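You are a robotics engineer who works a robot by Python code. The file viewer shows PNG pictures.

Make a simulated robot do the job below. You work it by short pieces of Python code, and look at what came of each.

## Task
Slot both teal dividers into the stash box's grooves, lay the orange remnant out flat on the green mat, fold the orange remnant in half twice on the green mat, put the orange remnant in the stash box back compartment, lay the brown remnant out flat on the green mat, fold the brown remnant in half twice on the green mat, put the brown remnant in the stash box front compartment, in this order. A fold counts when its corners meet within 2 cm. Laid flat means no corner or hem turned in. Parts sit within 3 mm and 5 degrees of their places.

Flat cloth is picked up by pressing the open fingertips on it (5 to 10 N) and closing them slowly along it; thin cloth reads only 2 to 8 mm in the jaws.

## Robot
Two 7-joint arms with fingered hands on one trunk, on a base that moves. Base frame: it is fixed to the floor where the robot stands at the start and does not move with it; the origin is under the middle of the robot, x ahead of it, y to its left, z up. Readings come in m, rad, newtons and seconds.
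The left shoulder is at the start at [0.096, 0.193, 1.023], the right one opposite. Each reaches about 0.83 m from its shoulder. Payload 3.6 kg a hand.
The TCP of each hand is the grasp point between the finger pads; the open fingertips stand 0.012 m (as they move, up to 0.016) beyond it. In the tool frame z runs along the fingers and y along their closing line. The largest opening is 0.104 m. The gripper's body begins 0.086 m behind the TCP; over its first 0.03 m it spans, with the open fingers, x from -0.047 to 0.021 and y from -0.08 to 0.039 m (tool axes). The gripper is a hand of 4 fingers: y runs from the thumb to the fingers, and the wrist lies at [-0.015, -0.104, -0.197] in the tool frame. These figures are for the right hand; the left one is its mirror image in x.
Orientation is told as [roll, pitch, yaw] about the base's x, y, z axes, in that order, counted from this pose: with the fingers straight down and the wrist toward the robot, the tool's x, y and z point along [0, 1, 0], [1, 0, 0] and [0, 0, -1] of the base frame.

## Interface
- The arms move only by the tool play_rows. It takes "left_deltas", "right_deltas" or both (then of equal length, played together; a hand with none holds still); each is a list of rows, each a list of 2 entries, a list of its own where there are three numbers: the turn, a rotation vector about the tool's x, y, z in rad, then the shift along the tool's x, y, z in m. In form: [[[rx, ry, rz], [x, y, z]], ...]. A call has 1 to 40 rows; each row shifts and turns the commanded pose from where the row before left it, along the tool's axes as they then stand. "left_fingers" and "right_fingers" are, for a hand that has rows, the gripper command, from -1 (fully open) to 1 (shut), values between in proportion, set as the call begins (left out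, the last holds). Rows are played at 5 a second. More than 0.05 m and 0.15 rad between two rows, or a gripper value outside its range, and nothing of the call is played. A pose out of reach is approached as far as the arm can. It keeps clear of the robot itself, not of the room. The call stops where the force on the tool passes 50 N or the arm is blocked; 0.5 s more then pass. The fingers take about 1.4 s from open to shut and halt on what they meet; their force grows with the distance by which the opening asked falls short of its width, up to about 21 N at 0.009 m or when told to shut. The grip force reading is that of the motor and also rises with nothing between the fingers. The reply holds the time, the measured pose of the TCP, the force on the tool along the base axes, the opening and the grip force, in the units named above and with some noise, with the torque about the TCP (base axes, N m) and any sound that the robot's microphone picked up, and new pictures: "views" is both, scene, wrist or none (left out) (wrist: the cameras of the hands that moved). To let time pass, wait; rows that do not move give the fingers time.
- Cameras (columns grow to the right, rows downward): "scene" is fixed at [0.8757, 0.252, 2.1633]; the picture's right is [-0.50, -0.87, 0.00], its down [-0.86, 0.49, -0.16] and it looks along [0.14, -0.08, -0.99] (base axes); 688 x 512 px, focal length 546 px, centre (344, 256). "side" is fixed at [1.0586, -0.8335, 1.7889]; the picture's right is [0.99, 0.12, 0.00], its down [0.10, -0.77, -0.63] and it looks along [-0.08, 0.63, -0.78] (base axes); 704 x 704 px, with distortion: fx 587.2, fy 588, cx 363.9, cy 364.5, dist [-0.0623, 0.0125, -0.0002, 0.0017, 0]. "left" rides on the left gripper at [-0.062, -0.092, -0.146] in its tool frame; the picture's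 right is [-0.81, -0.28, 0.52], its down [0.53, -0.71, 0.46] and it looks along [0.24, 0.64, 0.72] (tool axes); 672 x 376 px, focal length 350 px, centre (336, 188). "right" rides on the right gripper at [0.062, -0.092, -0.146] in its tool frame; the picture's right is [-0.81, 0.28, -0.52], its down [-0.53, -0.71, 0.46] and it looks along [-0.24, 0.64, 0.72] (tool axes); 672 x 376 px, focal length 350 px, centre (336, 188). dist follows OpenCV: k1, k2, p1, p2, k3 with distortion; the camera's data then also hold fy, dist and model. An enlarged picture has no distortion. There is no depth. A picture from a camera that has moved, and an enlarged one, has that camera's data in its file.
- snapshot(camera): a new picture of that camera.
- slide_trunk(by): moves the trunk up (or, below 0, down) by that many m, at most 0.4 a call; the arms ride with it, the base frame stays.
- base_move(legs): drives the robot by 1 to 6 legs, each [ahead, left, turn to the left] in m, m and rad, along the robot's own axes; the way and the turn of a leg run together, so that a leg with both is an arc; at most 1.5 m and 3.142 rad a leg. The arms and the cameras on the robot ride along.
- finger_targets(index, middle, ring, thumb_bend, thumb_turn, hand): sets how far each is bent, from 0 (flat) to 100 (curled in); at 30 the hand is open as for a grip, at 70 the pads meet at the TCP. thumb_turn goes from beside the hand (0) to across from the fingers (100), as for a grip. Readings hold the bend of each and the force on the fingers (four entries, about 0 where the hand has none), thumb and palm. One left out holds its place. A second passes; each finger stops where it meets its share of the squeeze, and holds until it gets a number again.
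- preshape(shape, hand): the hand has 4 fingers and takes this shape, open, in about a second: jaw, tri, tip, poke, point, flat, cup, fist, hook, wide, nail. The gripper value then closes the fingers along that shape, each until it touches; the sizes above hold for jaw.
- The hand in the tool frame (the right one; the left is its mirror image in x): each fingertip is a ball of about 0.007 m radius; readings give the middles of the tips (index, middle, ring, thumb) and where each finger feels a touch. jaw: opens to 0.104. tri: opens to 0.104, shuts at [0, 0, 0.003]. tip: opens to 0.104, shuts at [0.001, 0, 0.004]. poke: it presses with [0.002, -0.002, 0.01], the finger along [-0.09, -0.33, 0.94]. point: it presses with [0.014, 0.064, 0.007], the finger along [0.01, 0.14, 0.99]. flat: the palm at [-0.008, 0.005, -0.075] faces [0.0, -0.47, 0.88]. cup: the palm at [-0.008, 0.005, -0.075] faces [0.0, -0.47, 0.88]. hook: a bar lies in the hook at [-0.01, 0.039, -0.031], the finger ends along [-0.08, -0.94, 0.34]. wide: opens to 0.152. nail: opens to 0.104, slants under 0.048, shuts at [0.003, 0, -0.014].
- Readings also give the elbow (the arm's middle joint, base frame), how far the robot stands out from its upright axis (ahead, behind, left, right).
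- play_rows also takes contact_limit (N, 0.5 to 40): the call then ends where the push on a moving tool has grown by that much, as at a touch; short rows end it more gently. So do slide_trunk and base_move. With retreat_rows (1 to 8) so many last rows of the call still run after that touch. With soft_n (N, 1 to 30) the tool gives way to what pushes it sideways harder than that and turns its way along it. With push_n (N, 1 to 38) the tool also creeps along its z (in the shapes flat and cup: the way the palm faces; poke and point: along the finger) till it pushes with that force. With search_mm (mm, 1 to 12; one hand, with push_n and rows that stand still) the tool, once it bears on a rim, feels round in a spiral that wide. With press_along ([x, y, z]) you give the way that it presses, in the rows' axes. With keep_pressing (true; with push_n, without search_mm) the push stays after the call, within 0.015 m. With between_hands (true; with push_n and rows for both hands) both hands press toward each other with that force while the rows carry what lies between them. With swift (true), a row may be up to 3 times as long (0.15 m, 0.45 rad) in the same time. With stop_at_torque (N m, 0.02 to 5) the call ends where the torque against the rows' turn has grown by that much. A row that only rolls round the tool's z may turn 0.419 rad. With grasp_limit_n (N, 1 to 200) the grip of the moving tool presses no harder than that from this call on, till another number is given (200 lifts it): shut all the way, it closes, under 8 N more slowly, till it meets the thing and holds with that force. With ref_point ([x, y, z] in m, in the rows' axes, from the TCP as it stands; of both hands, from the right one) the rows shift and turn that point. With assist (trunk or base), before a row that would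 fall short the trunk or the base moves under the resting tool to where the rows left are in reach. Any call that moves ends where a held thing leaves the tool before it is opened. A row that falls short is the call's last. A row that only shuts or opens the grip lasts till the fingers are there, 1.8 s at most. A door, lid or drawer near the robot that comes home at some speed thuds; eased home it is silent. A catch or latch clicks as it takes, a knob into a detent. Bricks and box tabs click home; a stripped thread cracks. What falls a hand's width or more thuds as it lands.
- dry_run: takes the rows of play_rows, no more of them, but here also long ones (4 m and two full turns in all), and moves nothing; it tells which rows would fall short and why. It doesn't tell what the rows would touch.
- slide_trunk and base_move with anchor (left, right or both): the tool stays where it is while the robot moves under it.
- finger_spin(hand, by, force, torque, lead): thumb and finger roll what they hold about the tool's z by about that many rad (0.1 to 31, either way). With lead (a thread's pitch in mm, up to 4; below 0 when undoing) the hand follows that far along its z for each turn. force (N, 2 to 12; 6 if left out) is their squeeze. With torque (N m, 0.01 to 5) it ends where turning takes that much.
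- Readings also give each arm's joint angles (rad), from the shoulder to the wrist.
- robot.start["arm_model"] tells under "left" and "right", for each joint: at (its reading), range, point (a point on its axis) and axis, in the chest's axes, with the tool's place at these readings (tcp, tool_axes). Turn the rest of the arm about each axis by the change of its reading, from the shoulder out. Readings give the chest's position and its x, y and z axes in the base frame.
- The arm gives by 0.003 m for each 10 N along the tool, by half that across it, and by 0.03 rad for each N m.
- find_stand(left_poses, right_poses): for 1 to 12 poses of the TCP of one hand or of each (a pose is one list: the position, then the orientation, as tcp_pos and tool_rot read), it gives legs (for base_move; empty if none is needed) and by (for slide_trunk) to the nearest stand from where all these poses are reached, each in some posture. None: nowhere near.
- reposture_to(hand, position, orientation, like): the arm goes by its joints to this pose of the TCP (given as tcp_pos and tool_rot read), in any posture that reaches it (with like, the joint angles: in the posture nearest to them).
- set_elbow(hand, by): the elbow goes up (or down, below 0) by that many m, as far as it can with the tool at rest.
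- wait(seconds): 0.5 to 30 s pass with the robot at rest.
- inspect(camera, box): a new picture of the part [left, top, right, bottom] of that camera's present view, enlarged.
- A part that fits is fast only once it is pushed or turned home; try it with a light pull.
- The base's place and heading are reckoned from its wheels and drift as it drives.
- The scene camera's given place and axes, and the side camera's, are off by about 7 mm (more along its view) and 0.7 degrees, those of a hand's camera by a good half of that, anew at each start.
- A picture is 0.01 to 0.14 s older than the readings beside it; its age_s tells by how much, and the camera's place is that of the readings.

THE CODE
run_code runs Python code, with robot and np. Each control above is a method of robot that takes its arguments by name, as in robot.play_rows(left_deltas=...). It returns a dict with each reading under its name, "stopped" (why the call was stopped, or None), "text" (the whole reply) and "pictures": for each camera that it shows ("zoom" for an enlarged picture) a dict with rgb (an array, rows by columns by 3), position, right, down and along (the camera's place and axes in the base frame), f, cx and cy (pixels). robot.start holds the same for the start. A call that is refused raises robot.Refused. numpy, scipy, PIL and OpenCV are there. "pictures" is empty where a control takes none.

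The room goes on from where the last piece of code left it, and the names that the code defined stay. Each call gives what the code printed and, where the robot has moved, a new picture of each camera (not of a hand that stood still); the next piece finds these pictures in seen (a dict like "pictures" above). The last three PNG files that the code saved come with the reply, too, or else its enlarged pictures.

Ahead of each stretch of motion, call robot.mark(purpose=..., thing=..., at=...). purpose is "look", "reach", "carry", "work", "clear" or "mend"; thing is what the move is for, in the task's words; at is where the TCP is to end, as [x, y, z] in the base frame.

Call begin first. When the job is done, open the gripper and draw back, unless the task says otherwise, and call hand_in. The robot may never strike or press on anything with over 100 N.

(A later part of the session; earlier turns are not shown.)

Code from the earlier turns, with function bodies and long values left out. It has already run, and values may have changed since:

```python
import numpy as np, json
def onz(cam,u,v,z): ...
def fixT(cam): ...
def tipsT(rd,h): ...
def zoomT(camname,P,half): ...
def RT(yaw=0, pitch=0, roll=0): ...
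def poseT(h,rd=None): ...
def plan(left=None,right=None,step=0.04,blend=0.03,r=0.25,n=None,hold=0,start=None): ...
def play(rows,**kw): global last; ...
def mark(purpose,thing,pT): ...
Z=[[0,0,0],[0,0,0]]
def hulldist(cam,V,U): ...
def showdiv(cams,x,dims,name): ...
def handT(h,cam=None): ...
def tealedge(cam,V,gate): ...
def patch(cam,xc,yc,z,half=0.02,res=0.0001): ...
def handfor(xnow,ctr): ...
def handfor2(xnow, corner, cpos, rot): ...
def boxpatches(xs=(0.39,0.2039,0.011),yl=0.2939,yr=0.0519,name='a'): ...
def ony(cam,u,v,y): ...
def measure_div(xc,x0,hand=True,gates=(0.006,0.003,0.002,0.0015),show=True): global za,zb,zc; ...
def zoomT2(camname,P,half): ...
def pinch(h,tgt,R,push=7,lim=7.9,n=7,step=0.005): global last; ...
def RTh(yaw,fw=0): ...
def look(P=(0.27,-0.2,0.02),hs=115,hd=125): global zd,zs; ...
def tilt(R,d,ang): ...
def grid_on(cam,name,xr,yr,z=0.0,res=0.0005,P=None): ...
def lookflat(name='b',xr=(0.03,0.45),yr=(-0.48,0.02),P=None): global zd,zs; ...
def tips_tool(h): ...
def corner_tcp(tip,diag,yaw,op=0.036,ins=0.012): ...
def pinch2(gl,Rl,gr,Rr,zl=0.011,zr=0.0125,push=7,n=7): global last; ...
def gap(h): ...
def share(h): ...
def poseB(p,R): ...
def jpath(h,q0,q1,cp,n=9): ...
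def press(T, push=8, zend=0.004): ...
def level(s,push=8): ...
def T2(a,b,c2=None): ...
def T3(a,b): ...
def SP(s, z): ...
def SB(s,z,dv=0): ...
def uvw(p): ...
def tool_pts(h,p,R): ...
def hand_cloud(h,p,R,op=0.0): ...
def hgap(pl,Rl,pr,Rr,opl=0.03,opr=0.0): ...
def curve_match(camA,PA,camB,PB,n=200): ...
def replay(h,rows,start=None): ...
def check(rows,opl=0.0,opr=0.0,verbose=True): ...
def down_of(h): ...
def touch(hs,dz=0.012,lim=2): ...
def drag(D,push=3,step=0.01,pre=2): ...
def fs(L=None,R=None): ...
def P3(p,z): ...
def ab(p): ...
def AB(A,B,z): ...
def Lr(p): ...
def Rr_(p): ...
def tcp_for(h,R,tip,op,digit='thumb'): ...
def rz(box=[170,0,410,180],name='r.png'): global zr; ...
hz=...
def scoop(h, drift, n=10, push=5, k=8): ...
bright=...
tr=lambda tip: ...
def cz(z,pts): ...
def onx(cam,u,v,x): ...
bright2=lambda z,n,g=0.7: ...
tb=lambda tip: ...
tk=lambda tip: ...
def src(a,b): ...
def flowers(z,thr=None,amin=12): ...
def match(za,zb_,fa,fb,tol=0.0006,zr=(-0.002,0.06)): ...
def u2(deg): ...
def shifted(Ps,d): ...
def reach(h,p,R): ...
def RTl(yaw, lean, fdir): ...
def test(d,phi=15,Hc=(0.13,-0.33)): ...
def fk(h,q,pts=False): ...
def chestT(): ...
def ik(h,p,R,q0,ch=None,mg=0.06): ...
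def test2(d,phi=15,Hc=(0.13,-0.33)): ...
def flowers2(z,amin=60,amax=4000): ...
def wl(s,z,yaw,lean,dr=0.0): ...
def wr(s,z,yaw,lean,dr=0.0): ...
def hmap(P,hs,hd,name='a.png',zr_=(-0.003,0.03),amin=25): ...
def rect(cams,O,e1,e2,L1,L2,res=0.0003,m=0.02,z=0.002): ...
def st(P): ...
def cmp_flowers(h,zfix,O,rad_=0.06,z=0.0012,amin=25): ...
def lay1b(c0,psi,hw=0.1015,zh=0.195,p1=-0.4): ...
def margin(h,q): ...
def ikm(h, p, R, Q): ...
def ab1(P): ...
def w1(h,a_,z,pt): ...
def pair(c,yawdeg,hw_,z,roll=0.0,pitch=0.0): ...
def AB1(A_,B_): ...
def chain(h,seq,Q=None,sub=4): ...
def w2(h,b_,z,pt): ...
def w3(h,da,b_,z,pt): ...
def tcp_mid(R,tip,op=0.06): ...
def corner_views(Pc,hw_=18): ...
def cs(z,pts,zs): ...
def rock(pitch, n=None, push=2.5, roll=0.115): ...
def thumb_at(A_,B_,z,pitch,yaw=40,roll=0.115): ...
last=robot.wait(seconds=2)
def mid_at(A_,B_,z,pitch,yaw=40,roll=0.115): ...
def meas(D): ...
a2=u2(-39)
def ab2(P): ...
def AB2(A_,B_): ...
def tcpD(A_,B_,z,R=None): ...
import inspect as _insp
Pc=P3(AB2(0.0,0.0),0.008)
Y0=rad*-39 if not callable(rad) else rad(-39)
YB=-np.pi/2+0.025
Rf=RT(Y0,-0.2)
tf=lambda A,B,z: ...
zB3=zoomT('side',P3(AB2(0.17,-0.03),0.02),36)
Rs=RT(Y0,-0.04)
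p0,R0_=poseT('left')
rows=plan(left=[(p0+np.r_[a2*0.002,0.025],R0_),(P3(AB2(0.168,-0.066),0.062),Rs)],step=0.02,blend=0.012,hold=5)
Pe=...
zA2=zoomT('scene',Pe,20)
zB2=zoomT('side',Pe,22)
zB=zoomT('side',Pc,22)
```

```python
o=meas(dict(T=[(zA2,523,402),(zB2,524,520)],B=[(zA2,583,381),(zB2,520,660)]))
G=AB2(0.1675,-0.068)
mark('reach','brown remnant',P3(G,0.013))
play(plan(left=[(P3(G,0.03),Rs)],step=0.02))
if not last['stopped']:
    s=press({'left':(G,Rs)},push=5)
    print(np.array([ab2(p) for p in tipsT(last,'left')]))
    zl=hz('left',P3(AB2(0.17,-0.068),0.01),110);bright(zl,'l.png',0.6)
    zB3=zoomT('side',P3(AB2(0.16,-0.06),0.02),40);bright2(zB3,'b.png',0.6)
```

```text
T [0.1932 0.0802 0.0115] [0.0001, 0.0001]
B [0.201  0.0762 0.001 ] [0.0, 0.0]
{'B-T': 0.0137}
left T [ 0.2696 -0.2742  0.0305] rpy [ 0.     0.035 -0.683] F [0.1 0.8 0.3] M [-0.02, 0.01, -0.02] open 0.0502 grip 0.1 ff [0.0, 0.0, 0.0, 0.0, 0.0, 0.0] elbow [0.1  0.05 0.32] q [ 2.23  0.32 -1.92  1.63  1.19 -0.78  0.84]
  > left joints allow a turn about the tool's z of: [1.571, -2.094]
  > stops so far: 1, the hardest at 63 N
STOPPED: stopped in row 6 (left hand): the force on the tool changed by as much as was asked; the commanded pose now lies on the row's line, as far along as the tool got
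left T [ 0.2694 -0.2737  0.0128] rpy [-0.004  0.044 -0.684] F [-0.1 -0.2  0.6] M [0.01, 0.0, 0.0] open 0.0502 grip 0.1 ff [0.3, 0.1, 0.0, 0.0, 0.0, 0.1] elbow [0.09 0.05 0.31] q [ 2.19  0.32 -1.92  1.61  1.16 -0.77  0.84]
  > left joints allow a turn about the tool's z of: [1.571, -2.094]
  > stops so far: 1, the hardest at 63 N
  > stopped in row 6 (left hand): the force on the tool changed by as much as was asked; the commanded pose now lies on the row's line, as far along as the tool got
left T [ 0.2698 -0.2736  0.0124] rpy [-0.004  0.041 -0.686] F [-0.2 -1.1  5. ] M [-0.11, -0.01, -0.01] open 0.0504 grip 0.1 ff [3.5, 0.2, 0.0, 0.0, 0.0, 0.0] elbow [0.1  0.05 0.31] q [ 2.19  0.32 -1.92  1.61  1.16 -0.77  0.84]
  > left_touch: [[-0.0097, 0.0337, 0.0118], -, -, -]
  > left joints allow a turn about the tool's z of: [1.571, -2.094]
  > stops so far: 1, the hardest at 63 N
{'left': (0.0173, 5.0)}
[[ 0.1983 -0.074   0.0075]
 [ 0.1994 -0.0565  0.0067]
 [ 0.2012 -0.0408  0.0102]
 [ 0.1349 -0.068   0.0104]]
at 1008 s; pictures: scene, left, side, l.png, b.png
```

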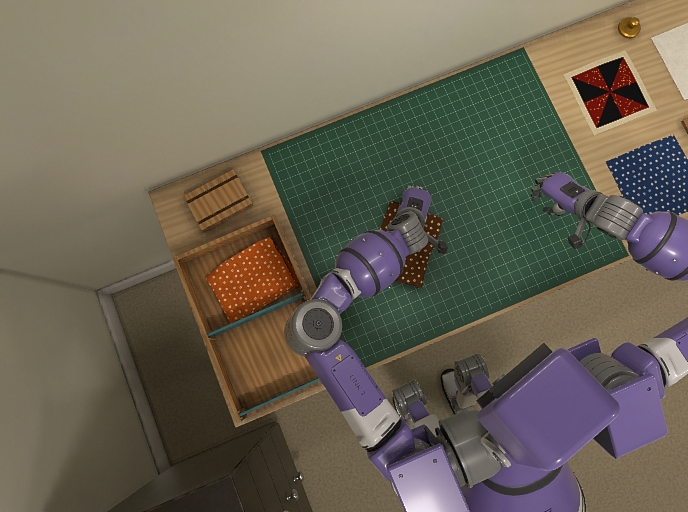

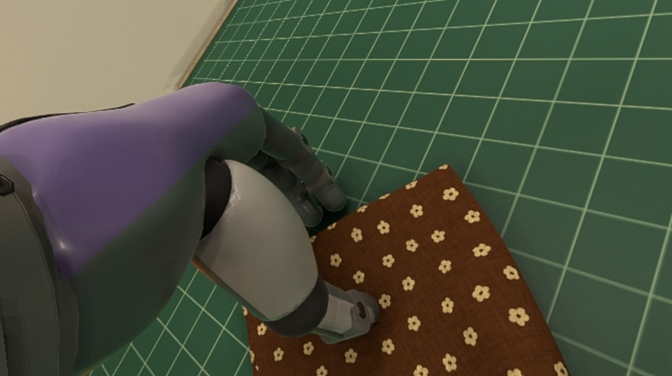

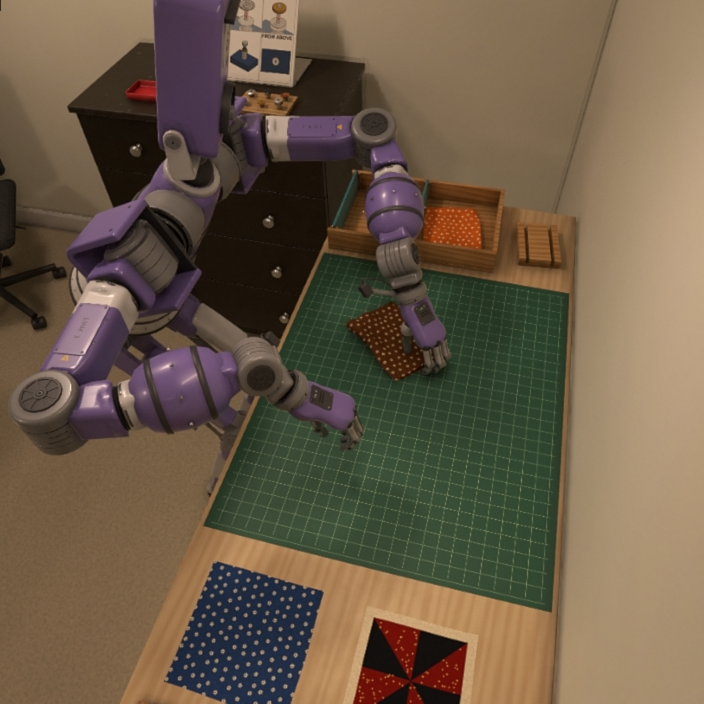

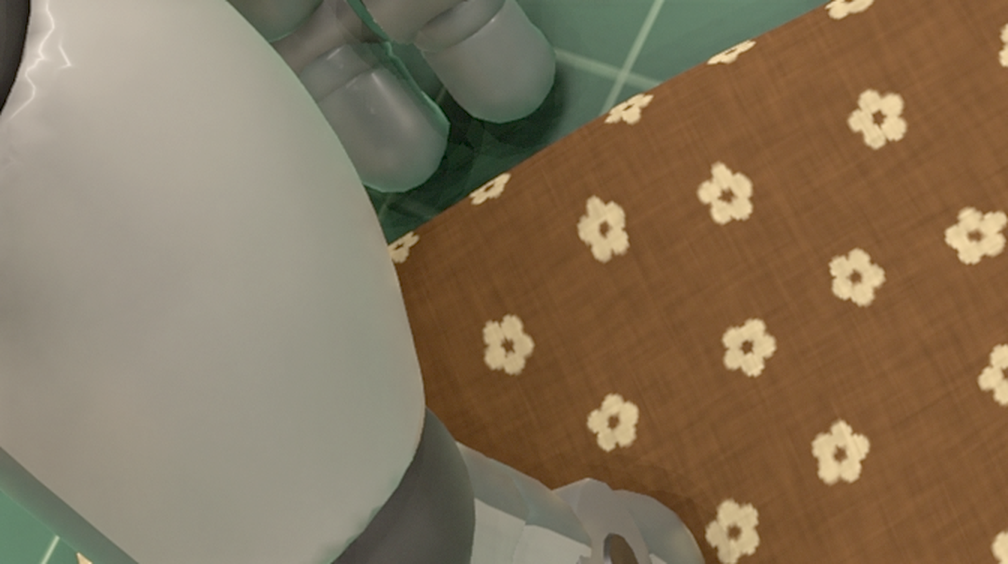

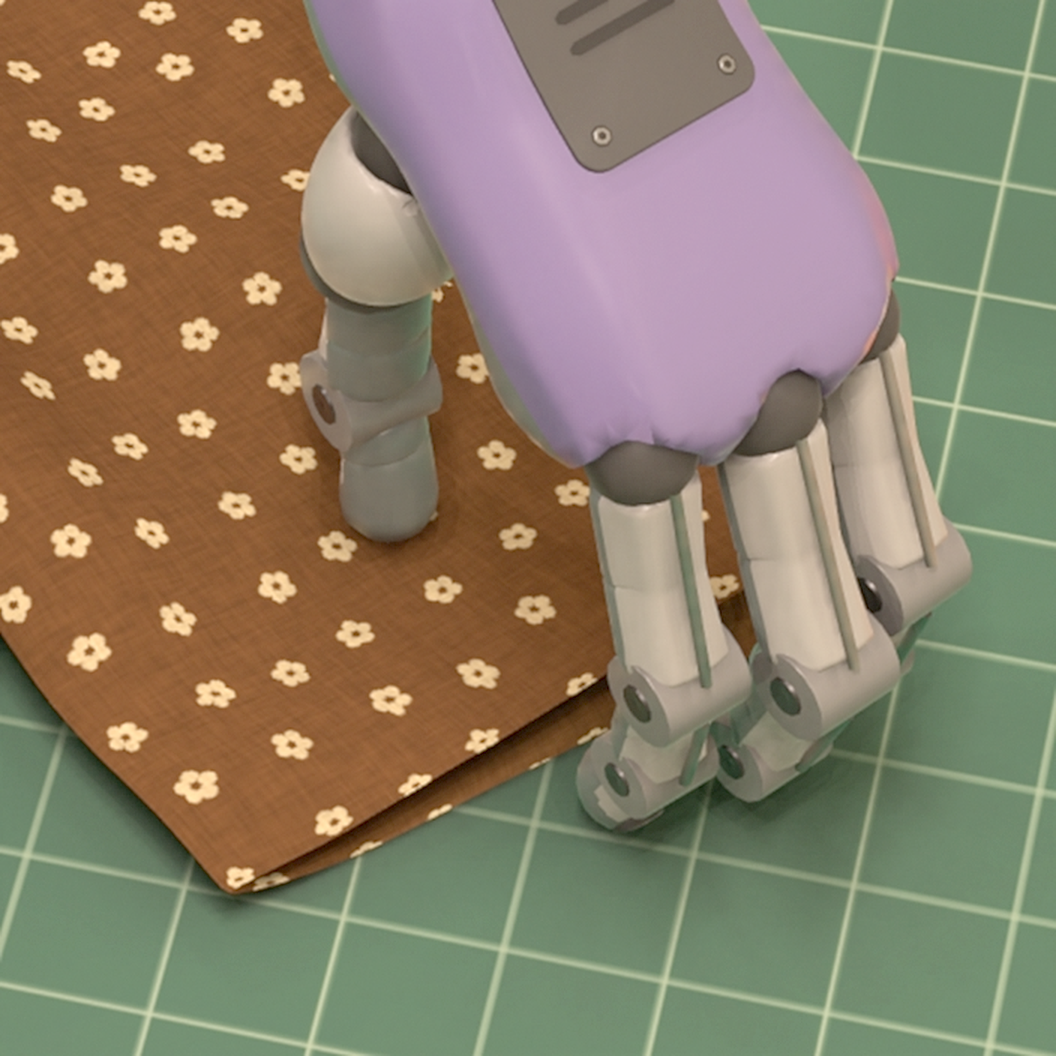

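```python
if abs(s['left'][0])>0.014: s=level(s,5)
scoop('left',-0.022)
print(last['stopped'])
play({'left_deltas':[Z]*4},push_n=4,grasp_limit_n=14,left_fingers=1);print(gap('left'))
zl=hz('left',P3(AB2(0.15,-0.068),0.02),130);bright(zl,'l.png',0.6)
zB3=zoomT('side',P3(AB2(0.11,-0.06),0.02),58);bright2(zB3,'b.png',0.6)
```

```text
left T [ 0.2695 -0.2732  0.0123] rpy [-0.005  0.033 -0.68 ] F [-0.1 -0.6  4.3] M [-0.03, 0.02, -0.01] open 0.0502 grip 0.0 ff [2.5, 0.1, 0.0, 0.0, 0.0, 0.0] elbow [0.1  0.05 0.31] q [ 2.18  0.33 -1.92  1.62  1.14 -0.77  0.86]
  > left_touch: [[-0.0101, 0.0341, 0.0119], -, -, -]
  > left joints allow a turn about the tool's z of: [1.571, -2.094]
  > stops so far: 1, the hardest at 63 N
{'left': (0.0018, 4.3)}
left T [ 0.2517 -0.259   0.0136] rpy [-0.004  0.036 -0.678] F [-0.2 -0.1  6.8] M [0.08, 0.07, 0.02] open 0.0 grip 8.1 ff [0.1, 0.0, 0.0, 0.1, 0.0, 0.0] elbow [0.09 0.07 0.31] q [ 2.19  0.39 -1.92  1.72  1.09 -0.79  0.91]
  > left joints allow a turn about the tool's z of: [1.92, -2.443]
  > stops so far: 1, the hardest at 63 N
gap 0.0157
[[ 0.2495 -0.2641  0.0092]
 [ 0.2607 -0.251   0.01  ]
 [ 0.2701 -0.2375  0.0134]
 [ 0.2413 -0.2497  0.0104]]
None
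left T [ 0.2519 -0.2586  0.0159] rpy [-0.002  0.038 -0.681] F [-1.1  0.6  4.5] M [0.03, 0.0, 0.05] open 0.0 grip 14.0 ff [0.0, 0.1, 0.0, 0.0, 0.1, 0.1] elbow [0.09 0.07 0.31] q [ 2.19  0.39 -1.92  1.73  1.09 -0.8   0.92]
  > left joints allow a turn about the tool's z of: [1.92, -2.443]
  > stops so far: 1, the hardest at 63 N
0.016
at 1012 s; pictures: scene, left, side, l.png, b.png
```

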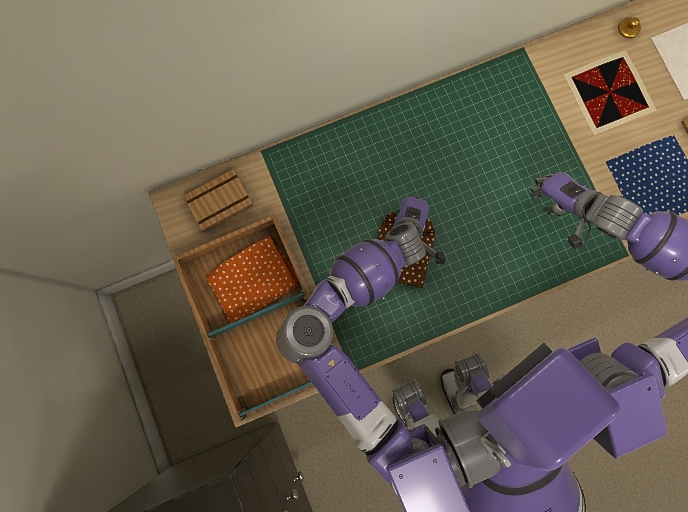

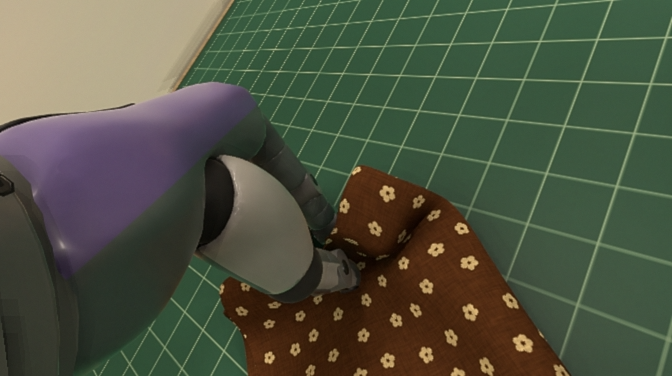

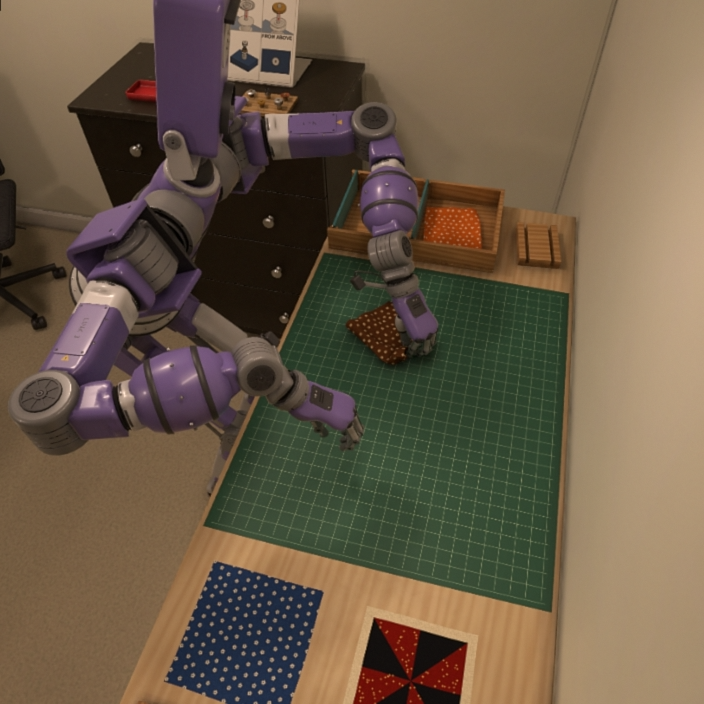

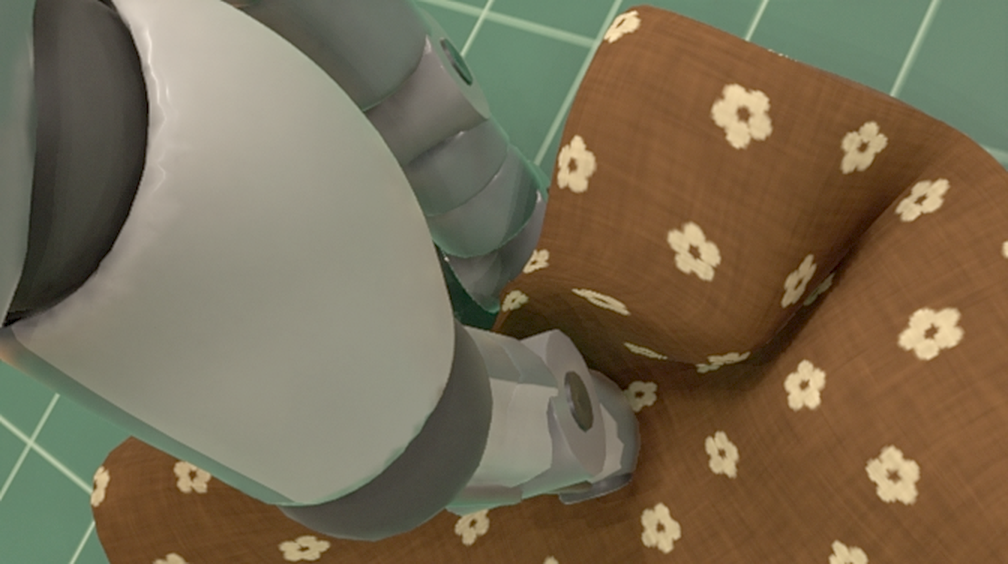

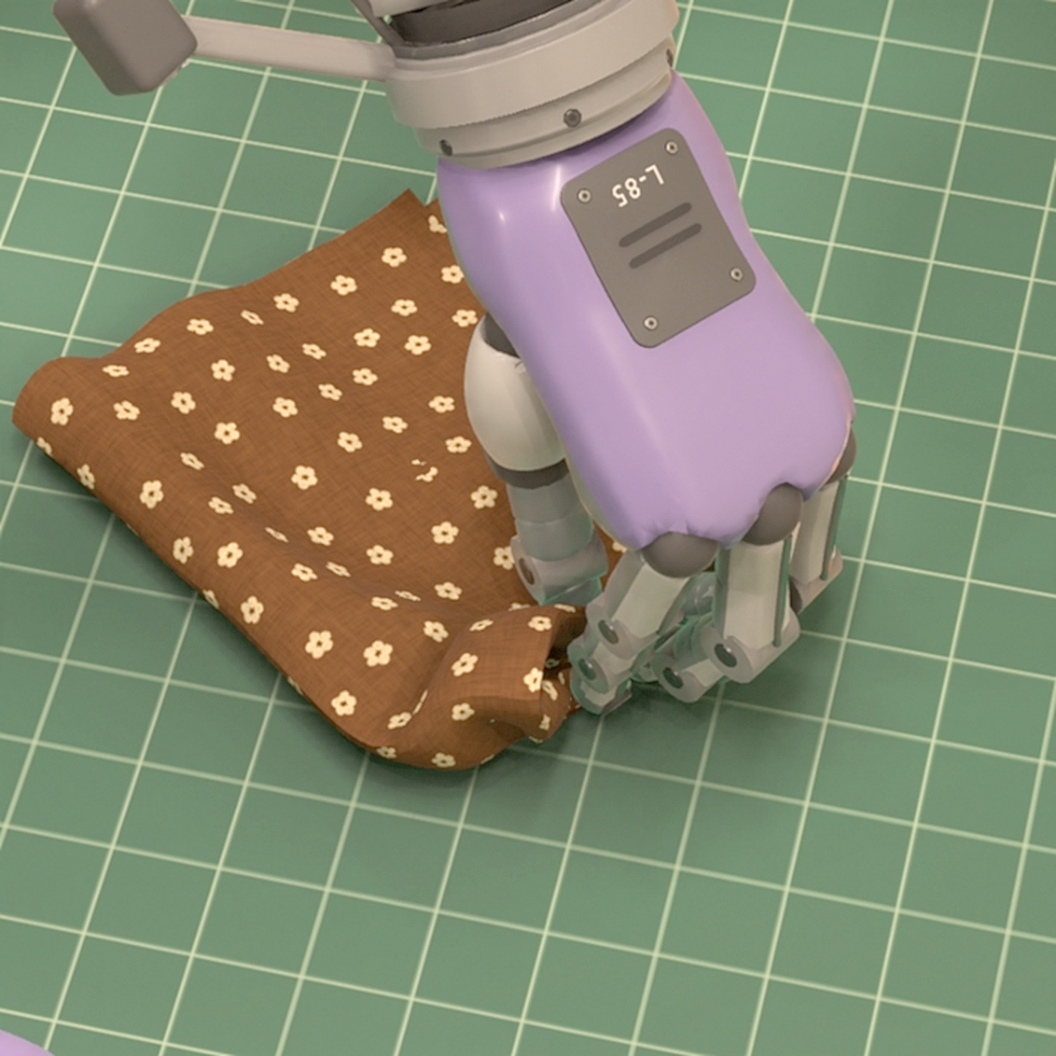

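```python
mark('carry','brown remnant',(0.092,0.102,0.032))
rows=plan(left=[(P3(AB2(0.141,-0.068),0.045),Rs),(P3(AB2(0.118,-0.068),0.115),RT(Y0,0.0))],step=0.025)
if check(rows,0,0.02):
    play(rows);print(last['stopped'],gap('left'))
    zl=handT('left');bright(zl,'l.png',0.65)
    zB3=zoomT('side',P3(AB2(0.10,-0.06),0.06),62);bright2(zB3,'b.png',0.6)
```

```text
rows 6 min gap 0.204 at 1 dist [0.297 0.302] | every row is in reach
left T [ 0.2305 -0.242   0.1129] rpy [-0.001  0.002 -0.676] F [0.3 0.6 1.2] M [0.03, -0.02, 0.04] open 0.0 grip 14.1 ff [0.0, 0.0, 0.1, 0.1, 0.0, 0.0] elbow [0.07 0.11 0.36] q [ 2.37  0.51 -1.83  1.91  1.23 -0.91  0.9 ]
  > left joints allow a turn about the tool's z of: [2.967, -2.793]
  > stops so far: 1, the hardest at 63 N
None 0.0158
at 1013 s; pictures: scene, left, side, l.png, b.png
```

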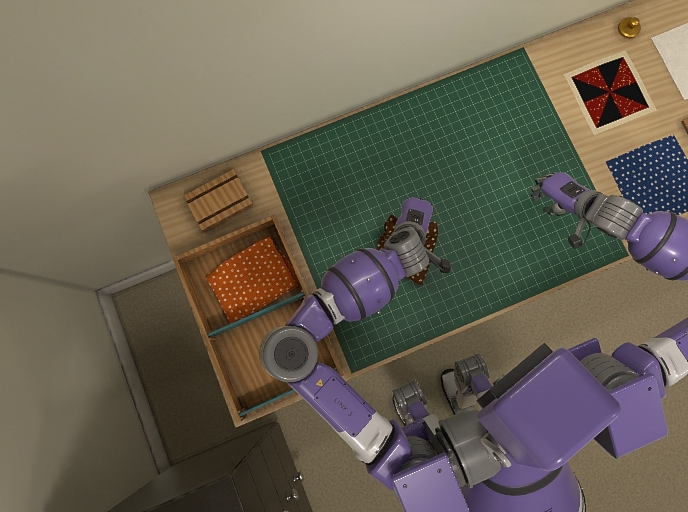

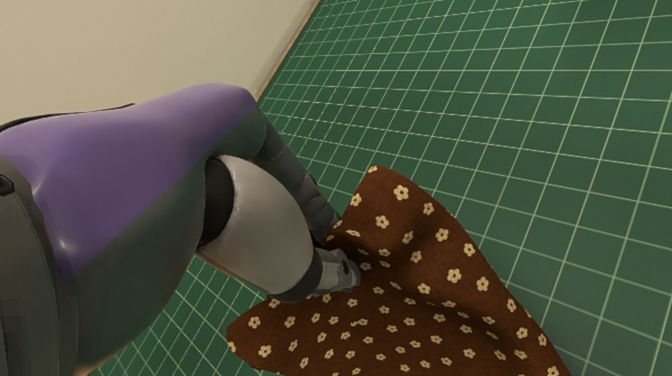

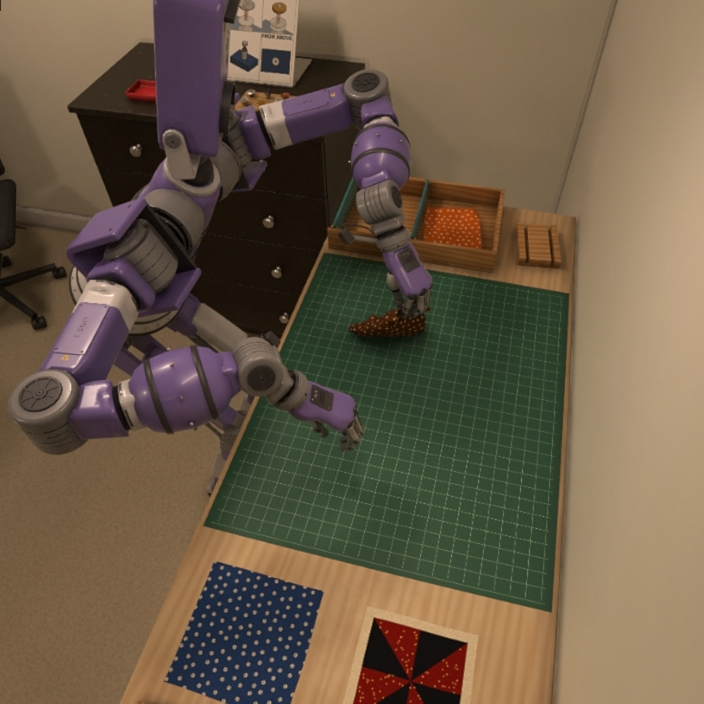

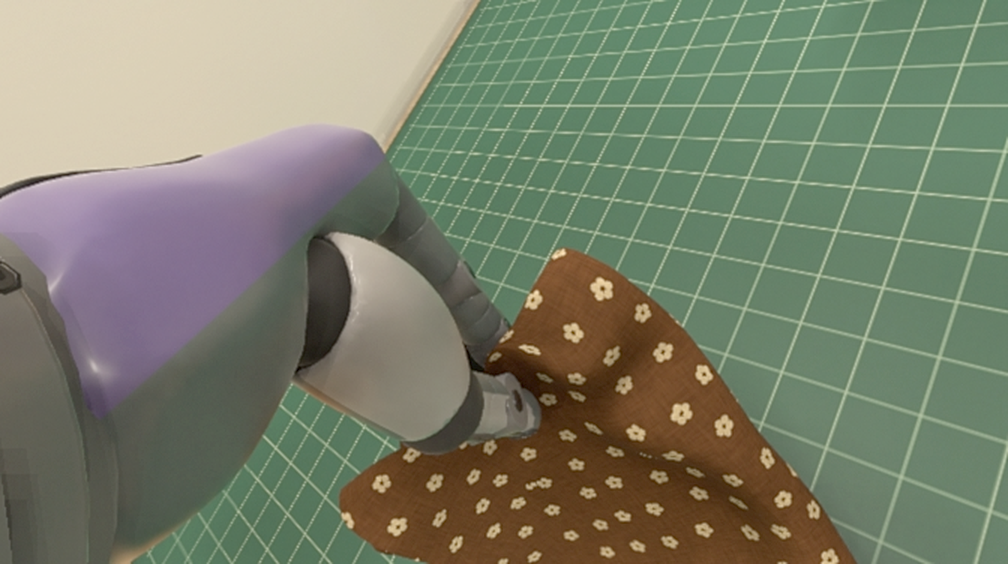

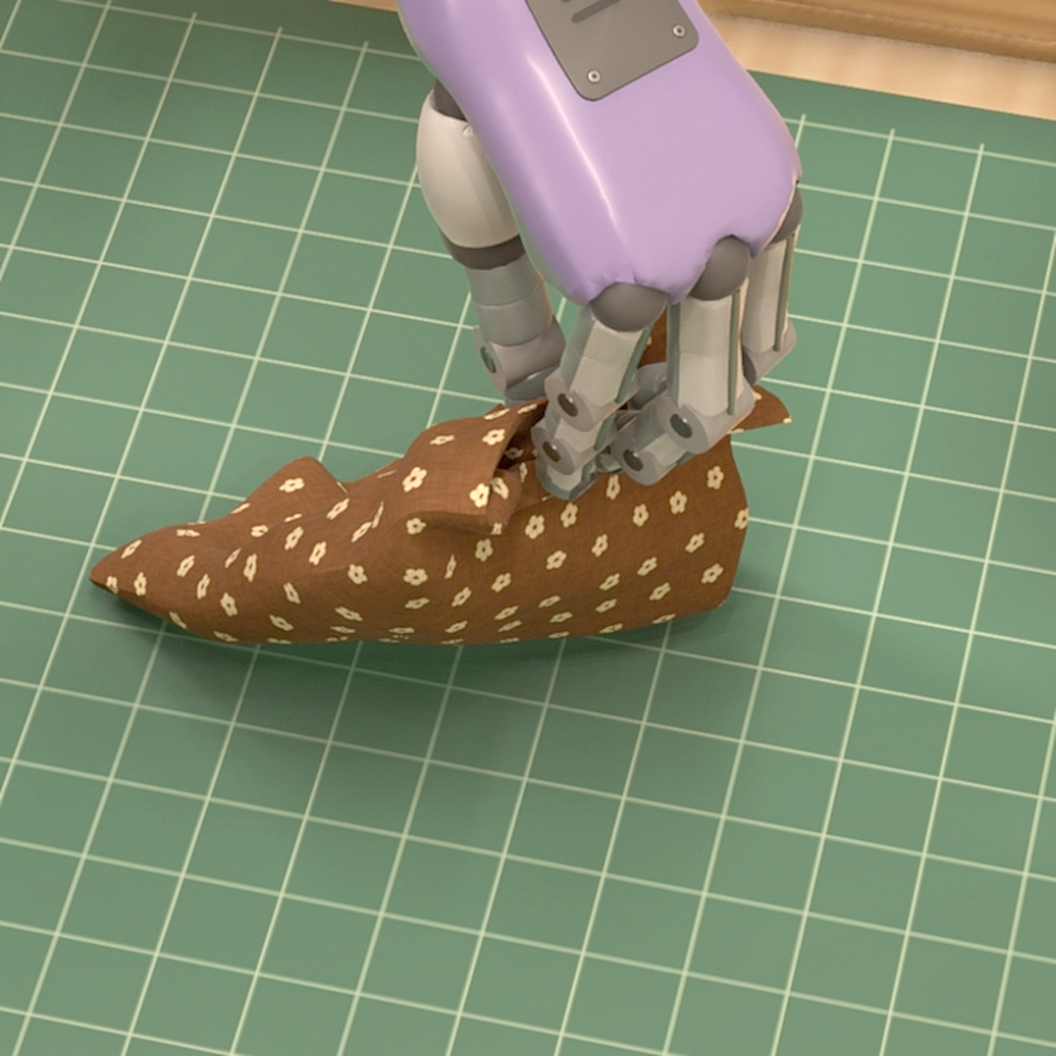

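```python
cC,cA=chestT()
for pit in (0,-0.08,-0.15):
    WC=[(P3(AB2(0.085,-0.066),0.19),RT(Y0-0.05,0.0)),((0.15,-0.09,0.236),RT(-1.15,0.0)),((0.096,0.06,0.236),RT(YB,0.0)),((0.090,0.18,0.212),RT(YB,pit/2)),((0.088,0.245,0.185),RT(YB,pit)),((0.088,0.255,0.16),RT(YB,pit))]
    print(pit,[c[1:] for c in chain('left',WC)])
rows=plan(left=WC[:5],step=0.035,blend=0.03);check(rows,0,0.02)
c=hand_cloud('left',np.array(WC[-1][0]),WC[-1][1],0.0);print(c.min(0),c.max(0))
```

```text
0 [(np.float64(0.0), np.float64(0.46), 1), (np.float64(0.0), np.float64(0.44), 1), (np.float64(0.0), np.float64(0.46), 6), (np.float64(0.0), np.float64(0.25), 6), (np.float64(0.0), np.float64(0.18), 6), (np.float64(0.0), np.float64(0.19), 6)]
-0.08 [(np.float64(0.0), np.float64(0.46), 1), (np.float64(0.0), np.float64(0.44), 1), (np.float64(0.0), np.float64(0.46), 6), (np.float64(0.0), np.float64(0.25), 6), (np.float64(0.0), np.float64(0.18), 6), (np.float64(0.0), np.float64(0.19), 6)]
-0.15 [(np.float64(0.0), np.float64(0.46), 1), (np.float64(0.0), np.float64(0.44), 1), (np.float64(0.0), np.float64(0.46), 6), (np.float64(0.0), np.float64(0.25), 6), (np.float64(0.0), np.float64(0.18), 6), (np.float64(0.0), np.float64(0.19), 6)]
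rows 21 min gap 0.218 at 0 dist [0.305 0.791] | every row is in reach
[0.0007 0.2021 0.1548] [0.1461 0.3732 0.4148]
at 1013 s; pictures: scene, side
```

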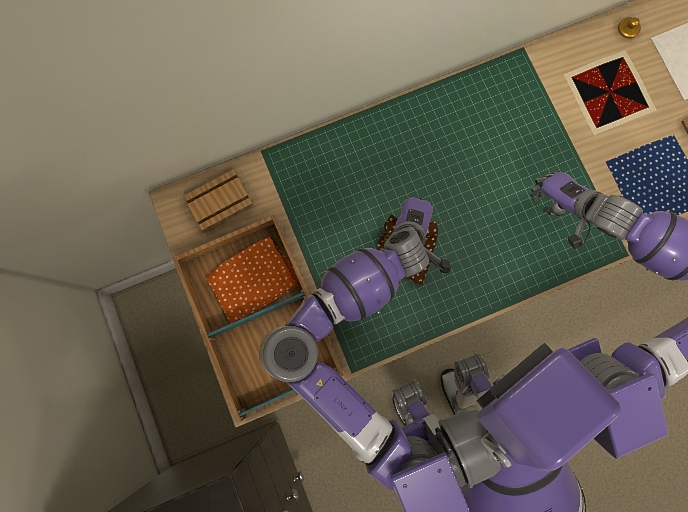

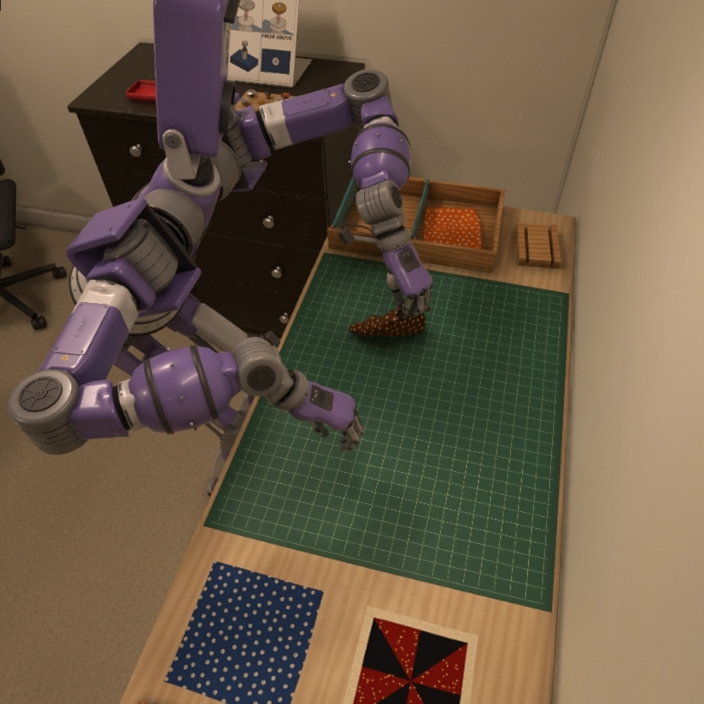

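```python
cs=fixT(robot.snapshot(camera='side')['pictures']['side']) if False else None
zd=zoomT('side',np.array([-0.22,0.45,0.2]),120);bright2(zd,'a.png',0.7)
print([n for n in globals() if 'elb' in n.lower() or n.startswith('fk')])
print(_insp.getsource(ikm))
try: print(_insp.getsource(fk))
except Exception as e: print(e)
```

```text
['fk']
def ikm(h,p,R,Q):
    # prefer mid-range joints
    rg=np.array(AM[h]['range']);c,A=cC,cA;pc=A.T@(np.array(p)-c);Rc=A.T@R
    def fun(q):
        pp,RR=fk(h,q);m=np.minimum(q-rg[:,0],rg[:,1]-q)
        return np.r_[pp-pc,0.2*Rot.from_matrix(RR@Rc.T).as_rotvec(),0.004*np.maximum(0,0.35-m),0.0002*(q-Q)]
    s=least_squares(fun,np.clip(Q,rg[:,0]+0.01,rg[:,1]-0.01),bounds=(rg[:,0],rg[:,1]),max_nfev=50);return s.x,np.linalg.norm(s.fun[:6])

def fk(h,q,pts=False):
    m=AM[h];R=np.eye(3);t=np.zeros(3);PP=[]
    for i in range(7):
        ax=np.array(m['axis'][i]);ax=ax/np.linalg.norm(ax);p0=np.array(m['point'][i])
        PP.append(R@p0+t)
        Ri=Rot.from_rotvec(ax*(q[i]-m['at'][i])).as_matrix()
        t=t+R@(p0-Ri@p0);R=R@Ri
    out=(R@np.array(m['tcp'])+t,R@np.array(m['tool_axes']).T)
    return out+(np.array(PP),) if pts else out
at 1013 s; pictures: a.png
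```

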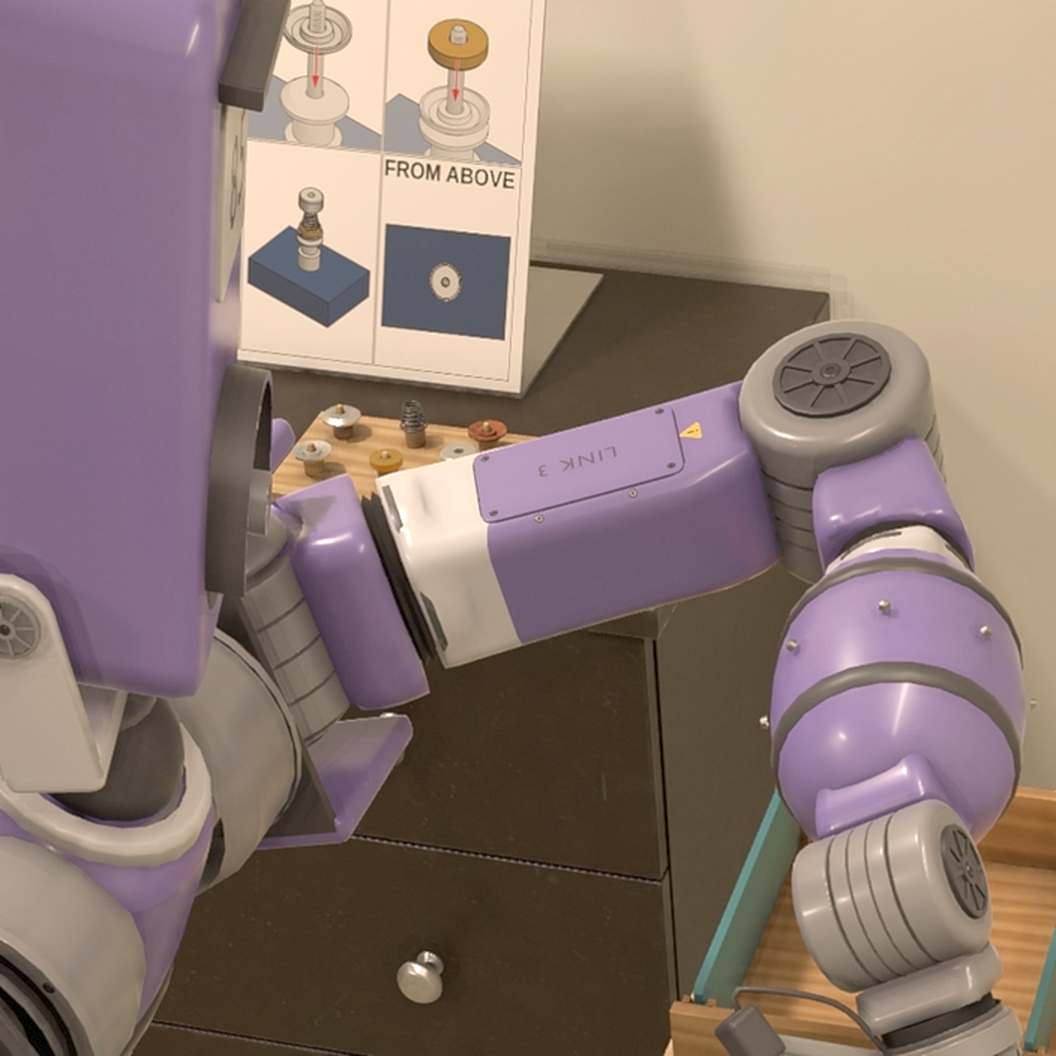

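```python
print('card foot',onz(zd,520/1.5,395/1.5,0.129),'board',onz(zd,530/1.5,437/1.5,0.14))
pit=-0.06
WC=[(P3(AB2(0.085,-0.066),0.19),RT(Y0-0.05,0.0)),((0.15,-0.09,0.236),RT(-1.15,0.0)),((0.096,0.06,0.236),RT(YB,0.0)),((0.090,0.18,0.215),RT(YB,0.0)),((0.088,0.235,0.195),RT(YB,0.0))]
for c in chain('left',WC+[((0.088,0.255,0.16),RT(YB,pit)),((0.088,0.102,0.032),RT(YB,-0.1))]):
    PP=fk('left',c[0],True)[2];print(np.round(cC+PP[3]@cA.T,3),np.round(cC+PP[5]@cA.T,3))
```

```text
card foot [-0.2821  0.5758  0.129 ] board [-0.2483  0.5003  0.14  ]
[0.045 0.134 0.397] [ 0.14  -0.14   0.388]
[-0.048  0.238  0.365] [0.122 0.014 0.434]
[-0.134  0.281  0.328] [0.109 0.164 0.434]
[-0.169  0.288  0.315] [0.105 0.284 0.411]
[-0.171  0.289  0.312] [0.103 0.339 0.391]
[-0.176  0.29   0.306] [0.102 0.349 0.363]
[-0.163  0.288  0.297] [0.102 0.186 0.238]
at 1013 s; pictures: none, as the robot has not moved
```

```python
rows=plan(left=WC,step=0.033,blend=0.03)
if check(rows,0,0.02):
    play(rows);print(last['stopped'],gap('left'))
    zl=handT('left');bright(zl,'l.png',0.65)
    zd=zoomT('side',np.array([0.09,0.22,0.11]),50);bright2(zd,'a.png',0.65)
    zs=zoomT('scene',np.array([0.09,0.2,0.06]),65);bright2(zs,'b.png',0.7)
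```

```text
rows 22 min gap 0.218 at 0 dist [0.304 0.782] | every row is in reach
left T [0.0892 0.2339 0.1937] rpy [ 0.001  0.004 -1.545] F [-0.8  0.6 -0.4] M [0.02, 0.03, 0.01] open 0.0 grip 14.1 ff [0.0, 0.1, 0.0, 0.0, 0.0, 0.0] elbow [-0.17  0.29  0.31] q [ 2.26  1.54 -1.42  1.47  2.22 -1.83 -1.43]
  > left joints allow a turn about the tool's z of: [0.349, -2.793]
  > stops so far: 1, the hardest at 63 N
None 0.0153
at 1019 s; pictures: scene, left, side, l.png, a.png, b.png
```

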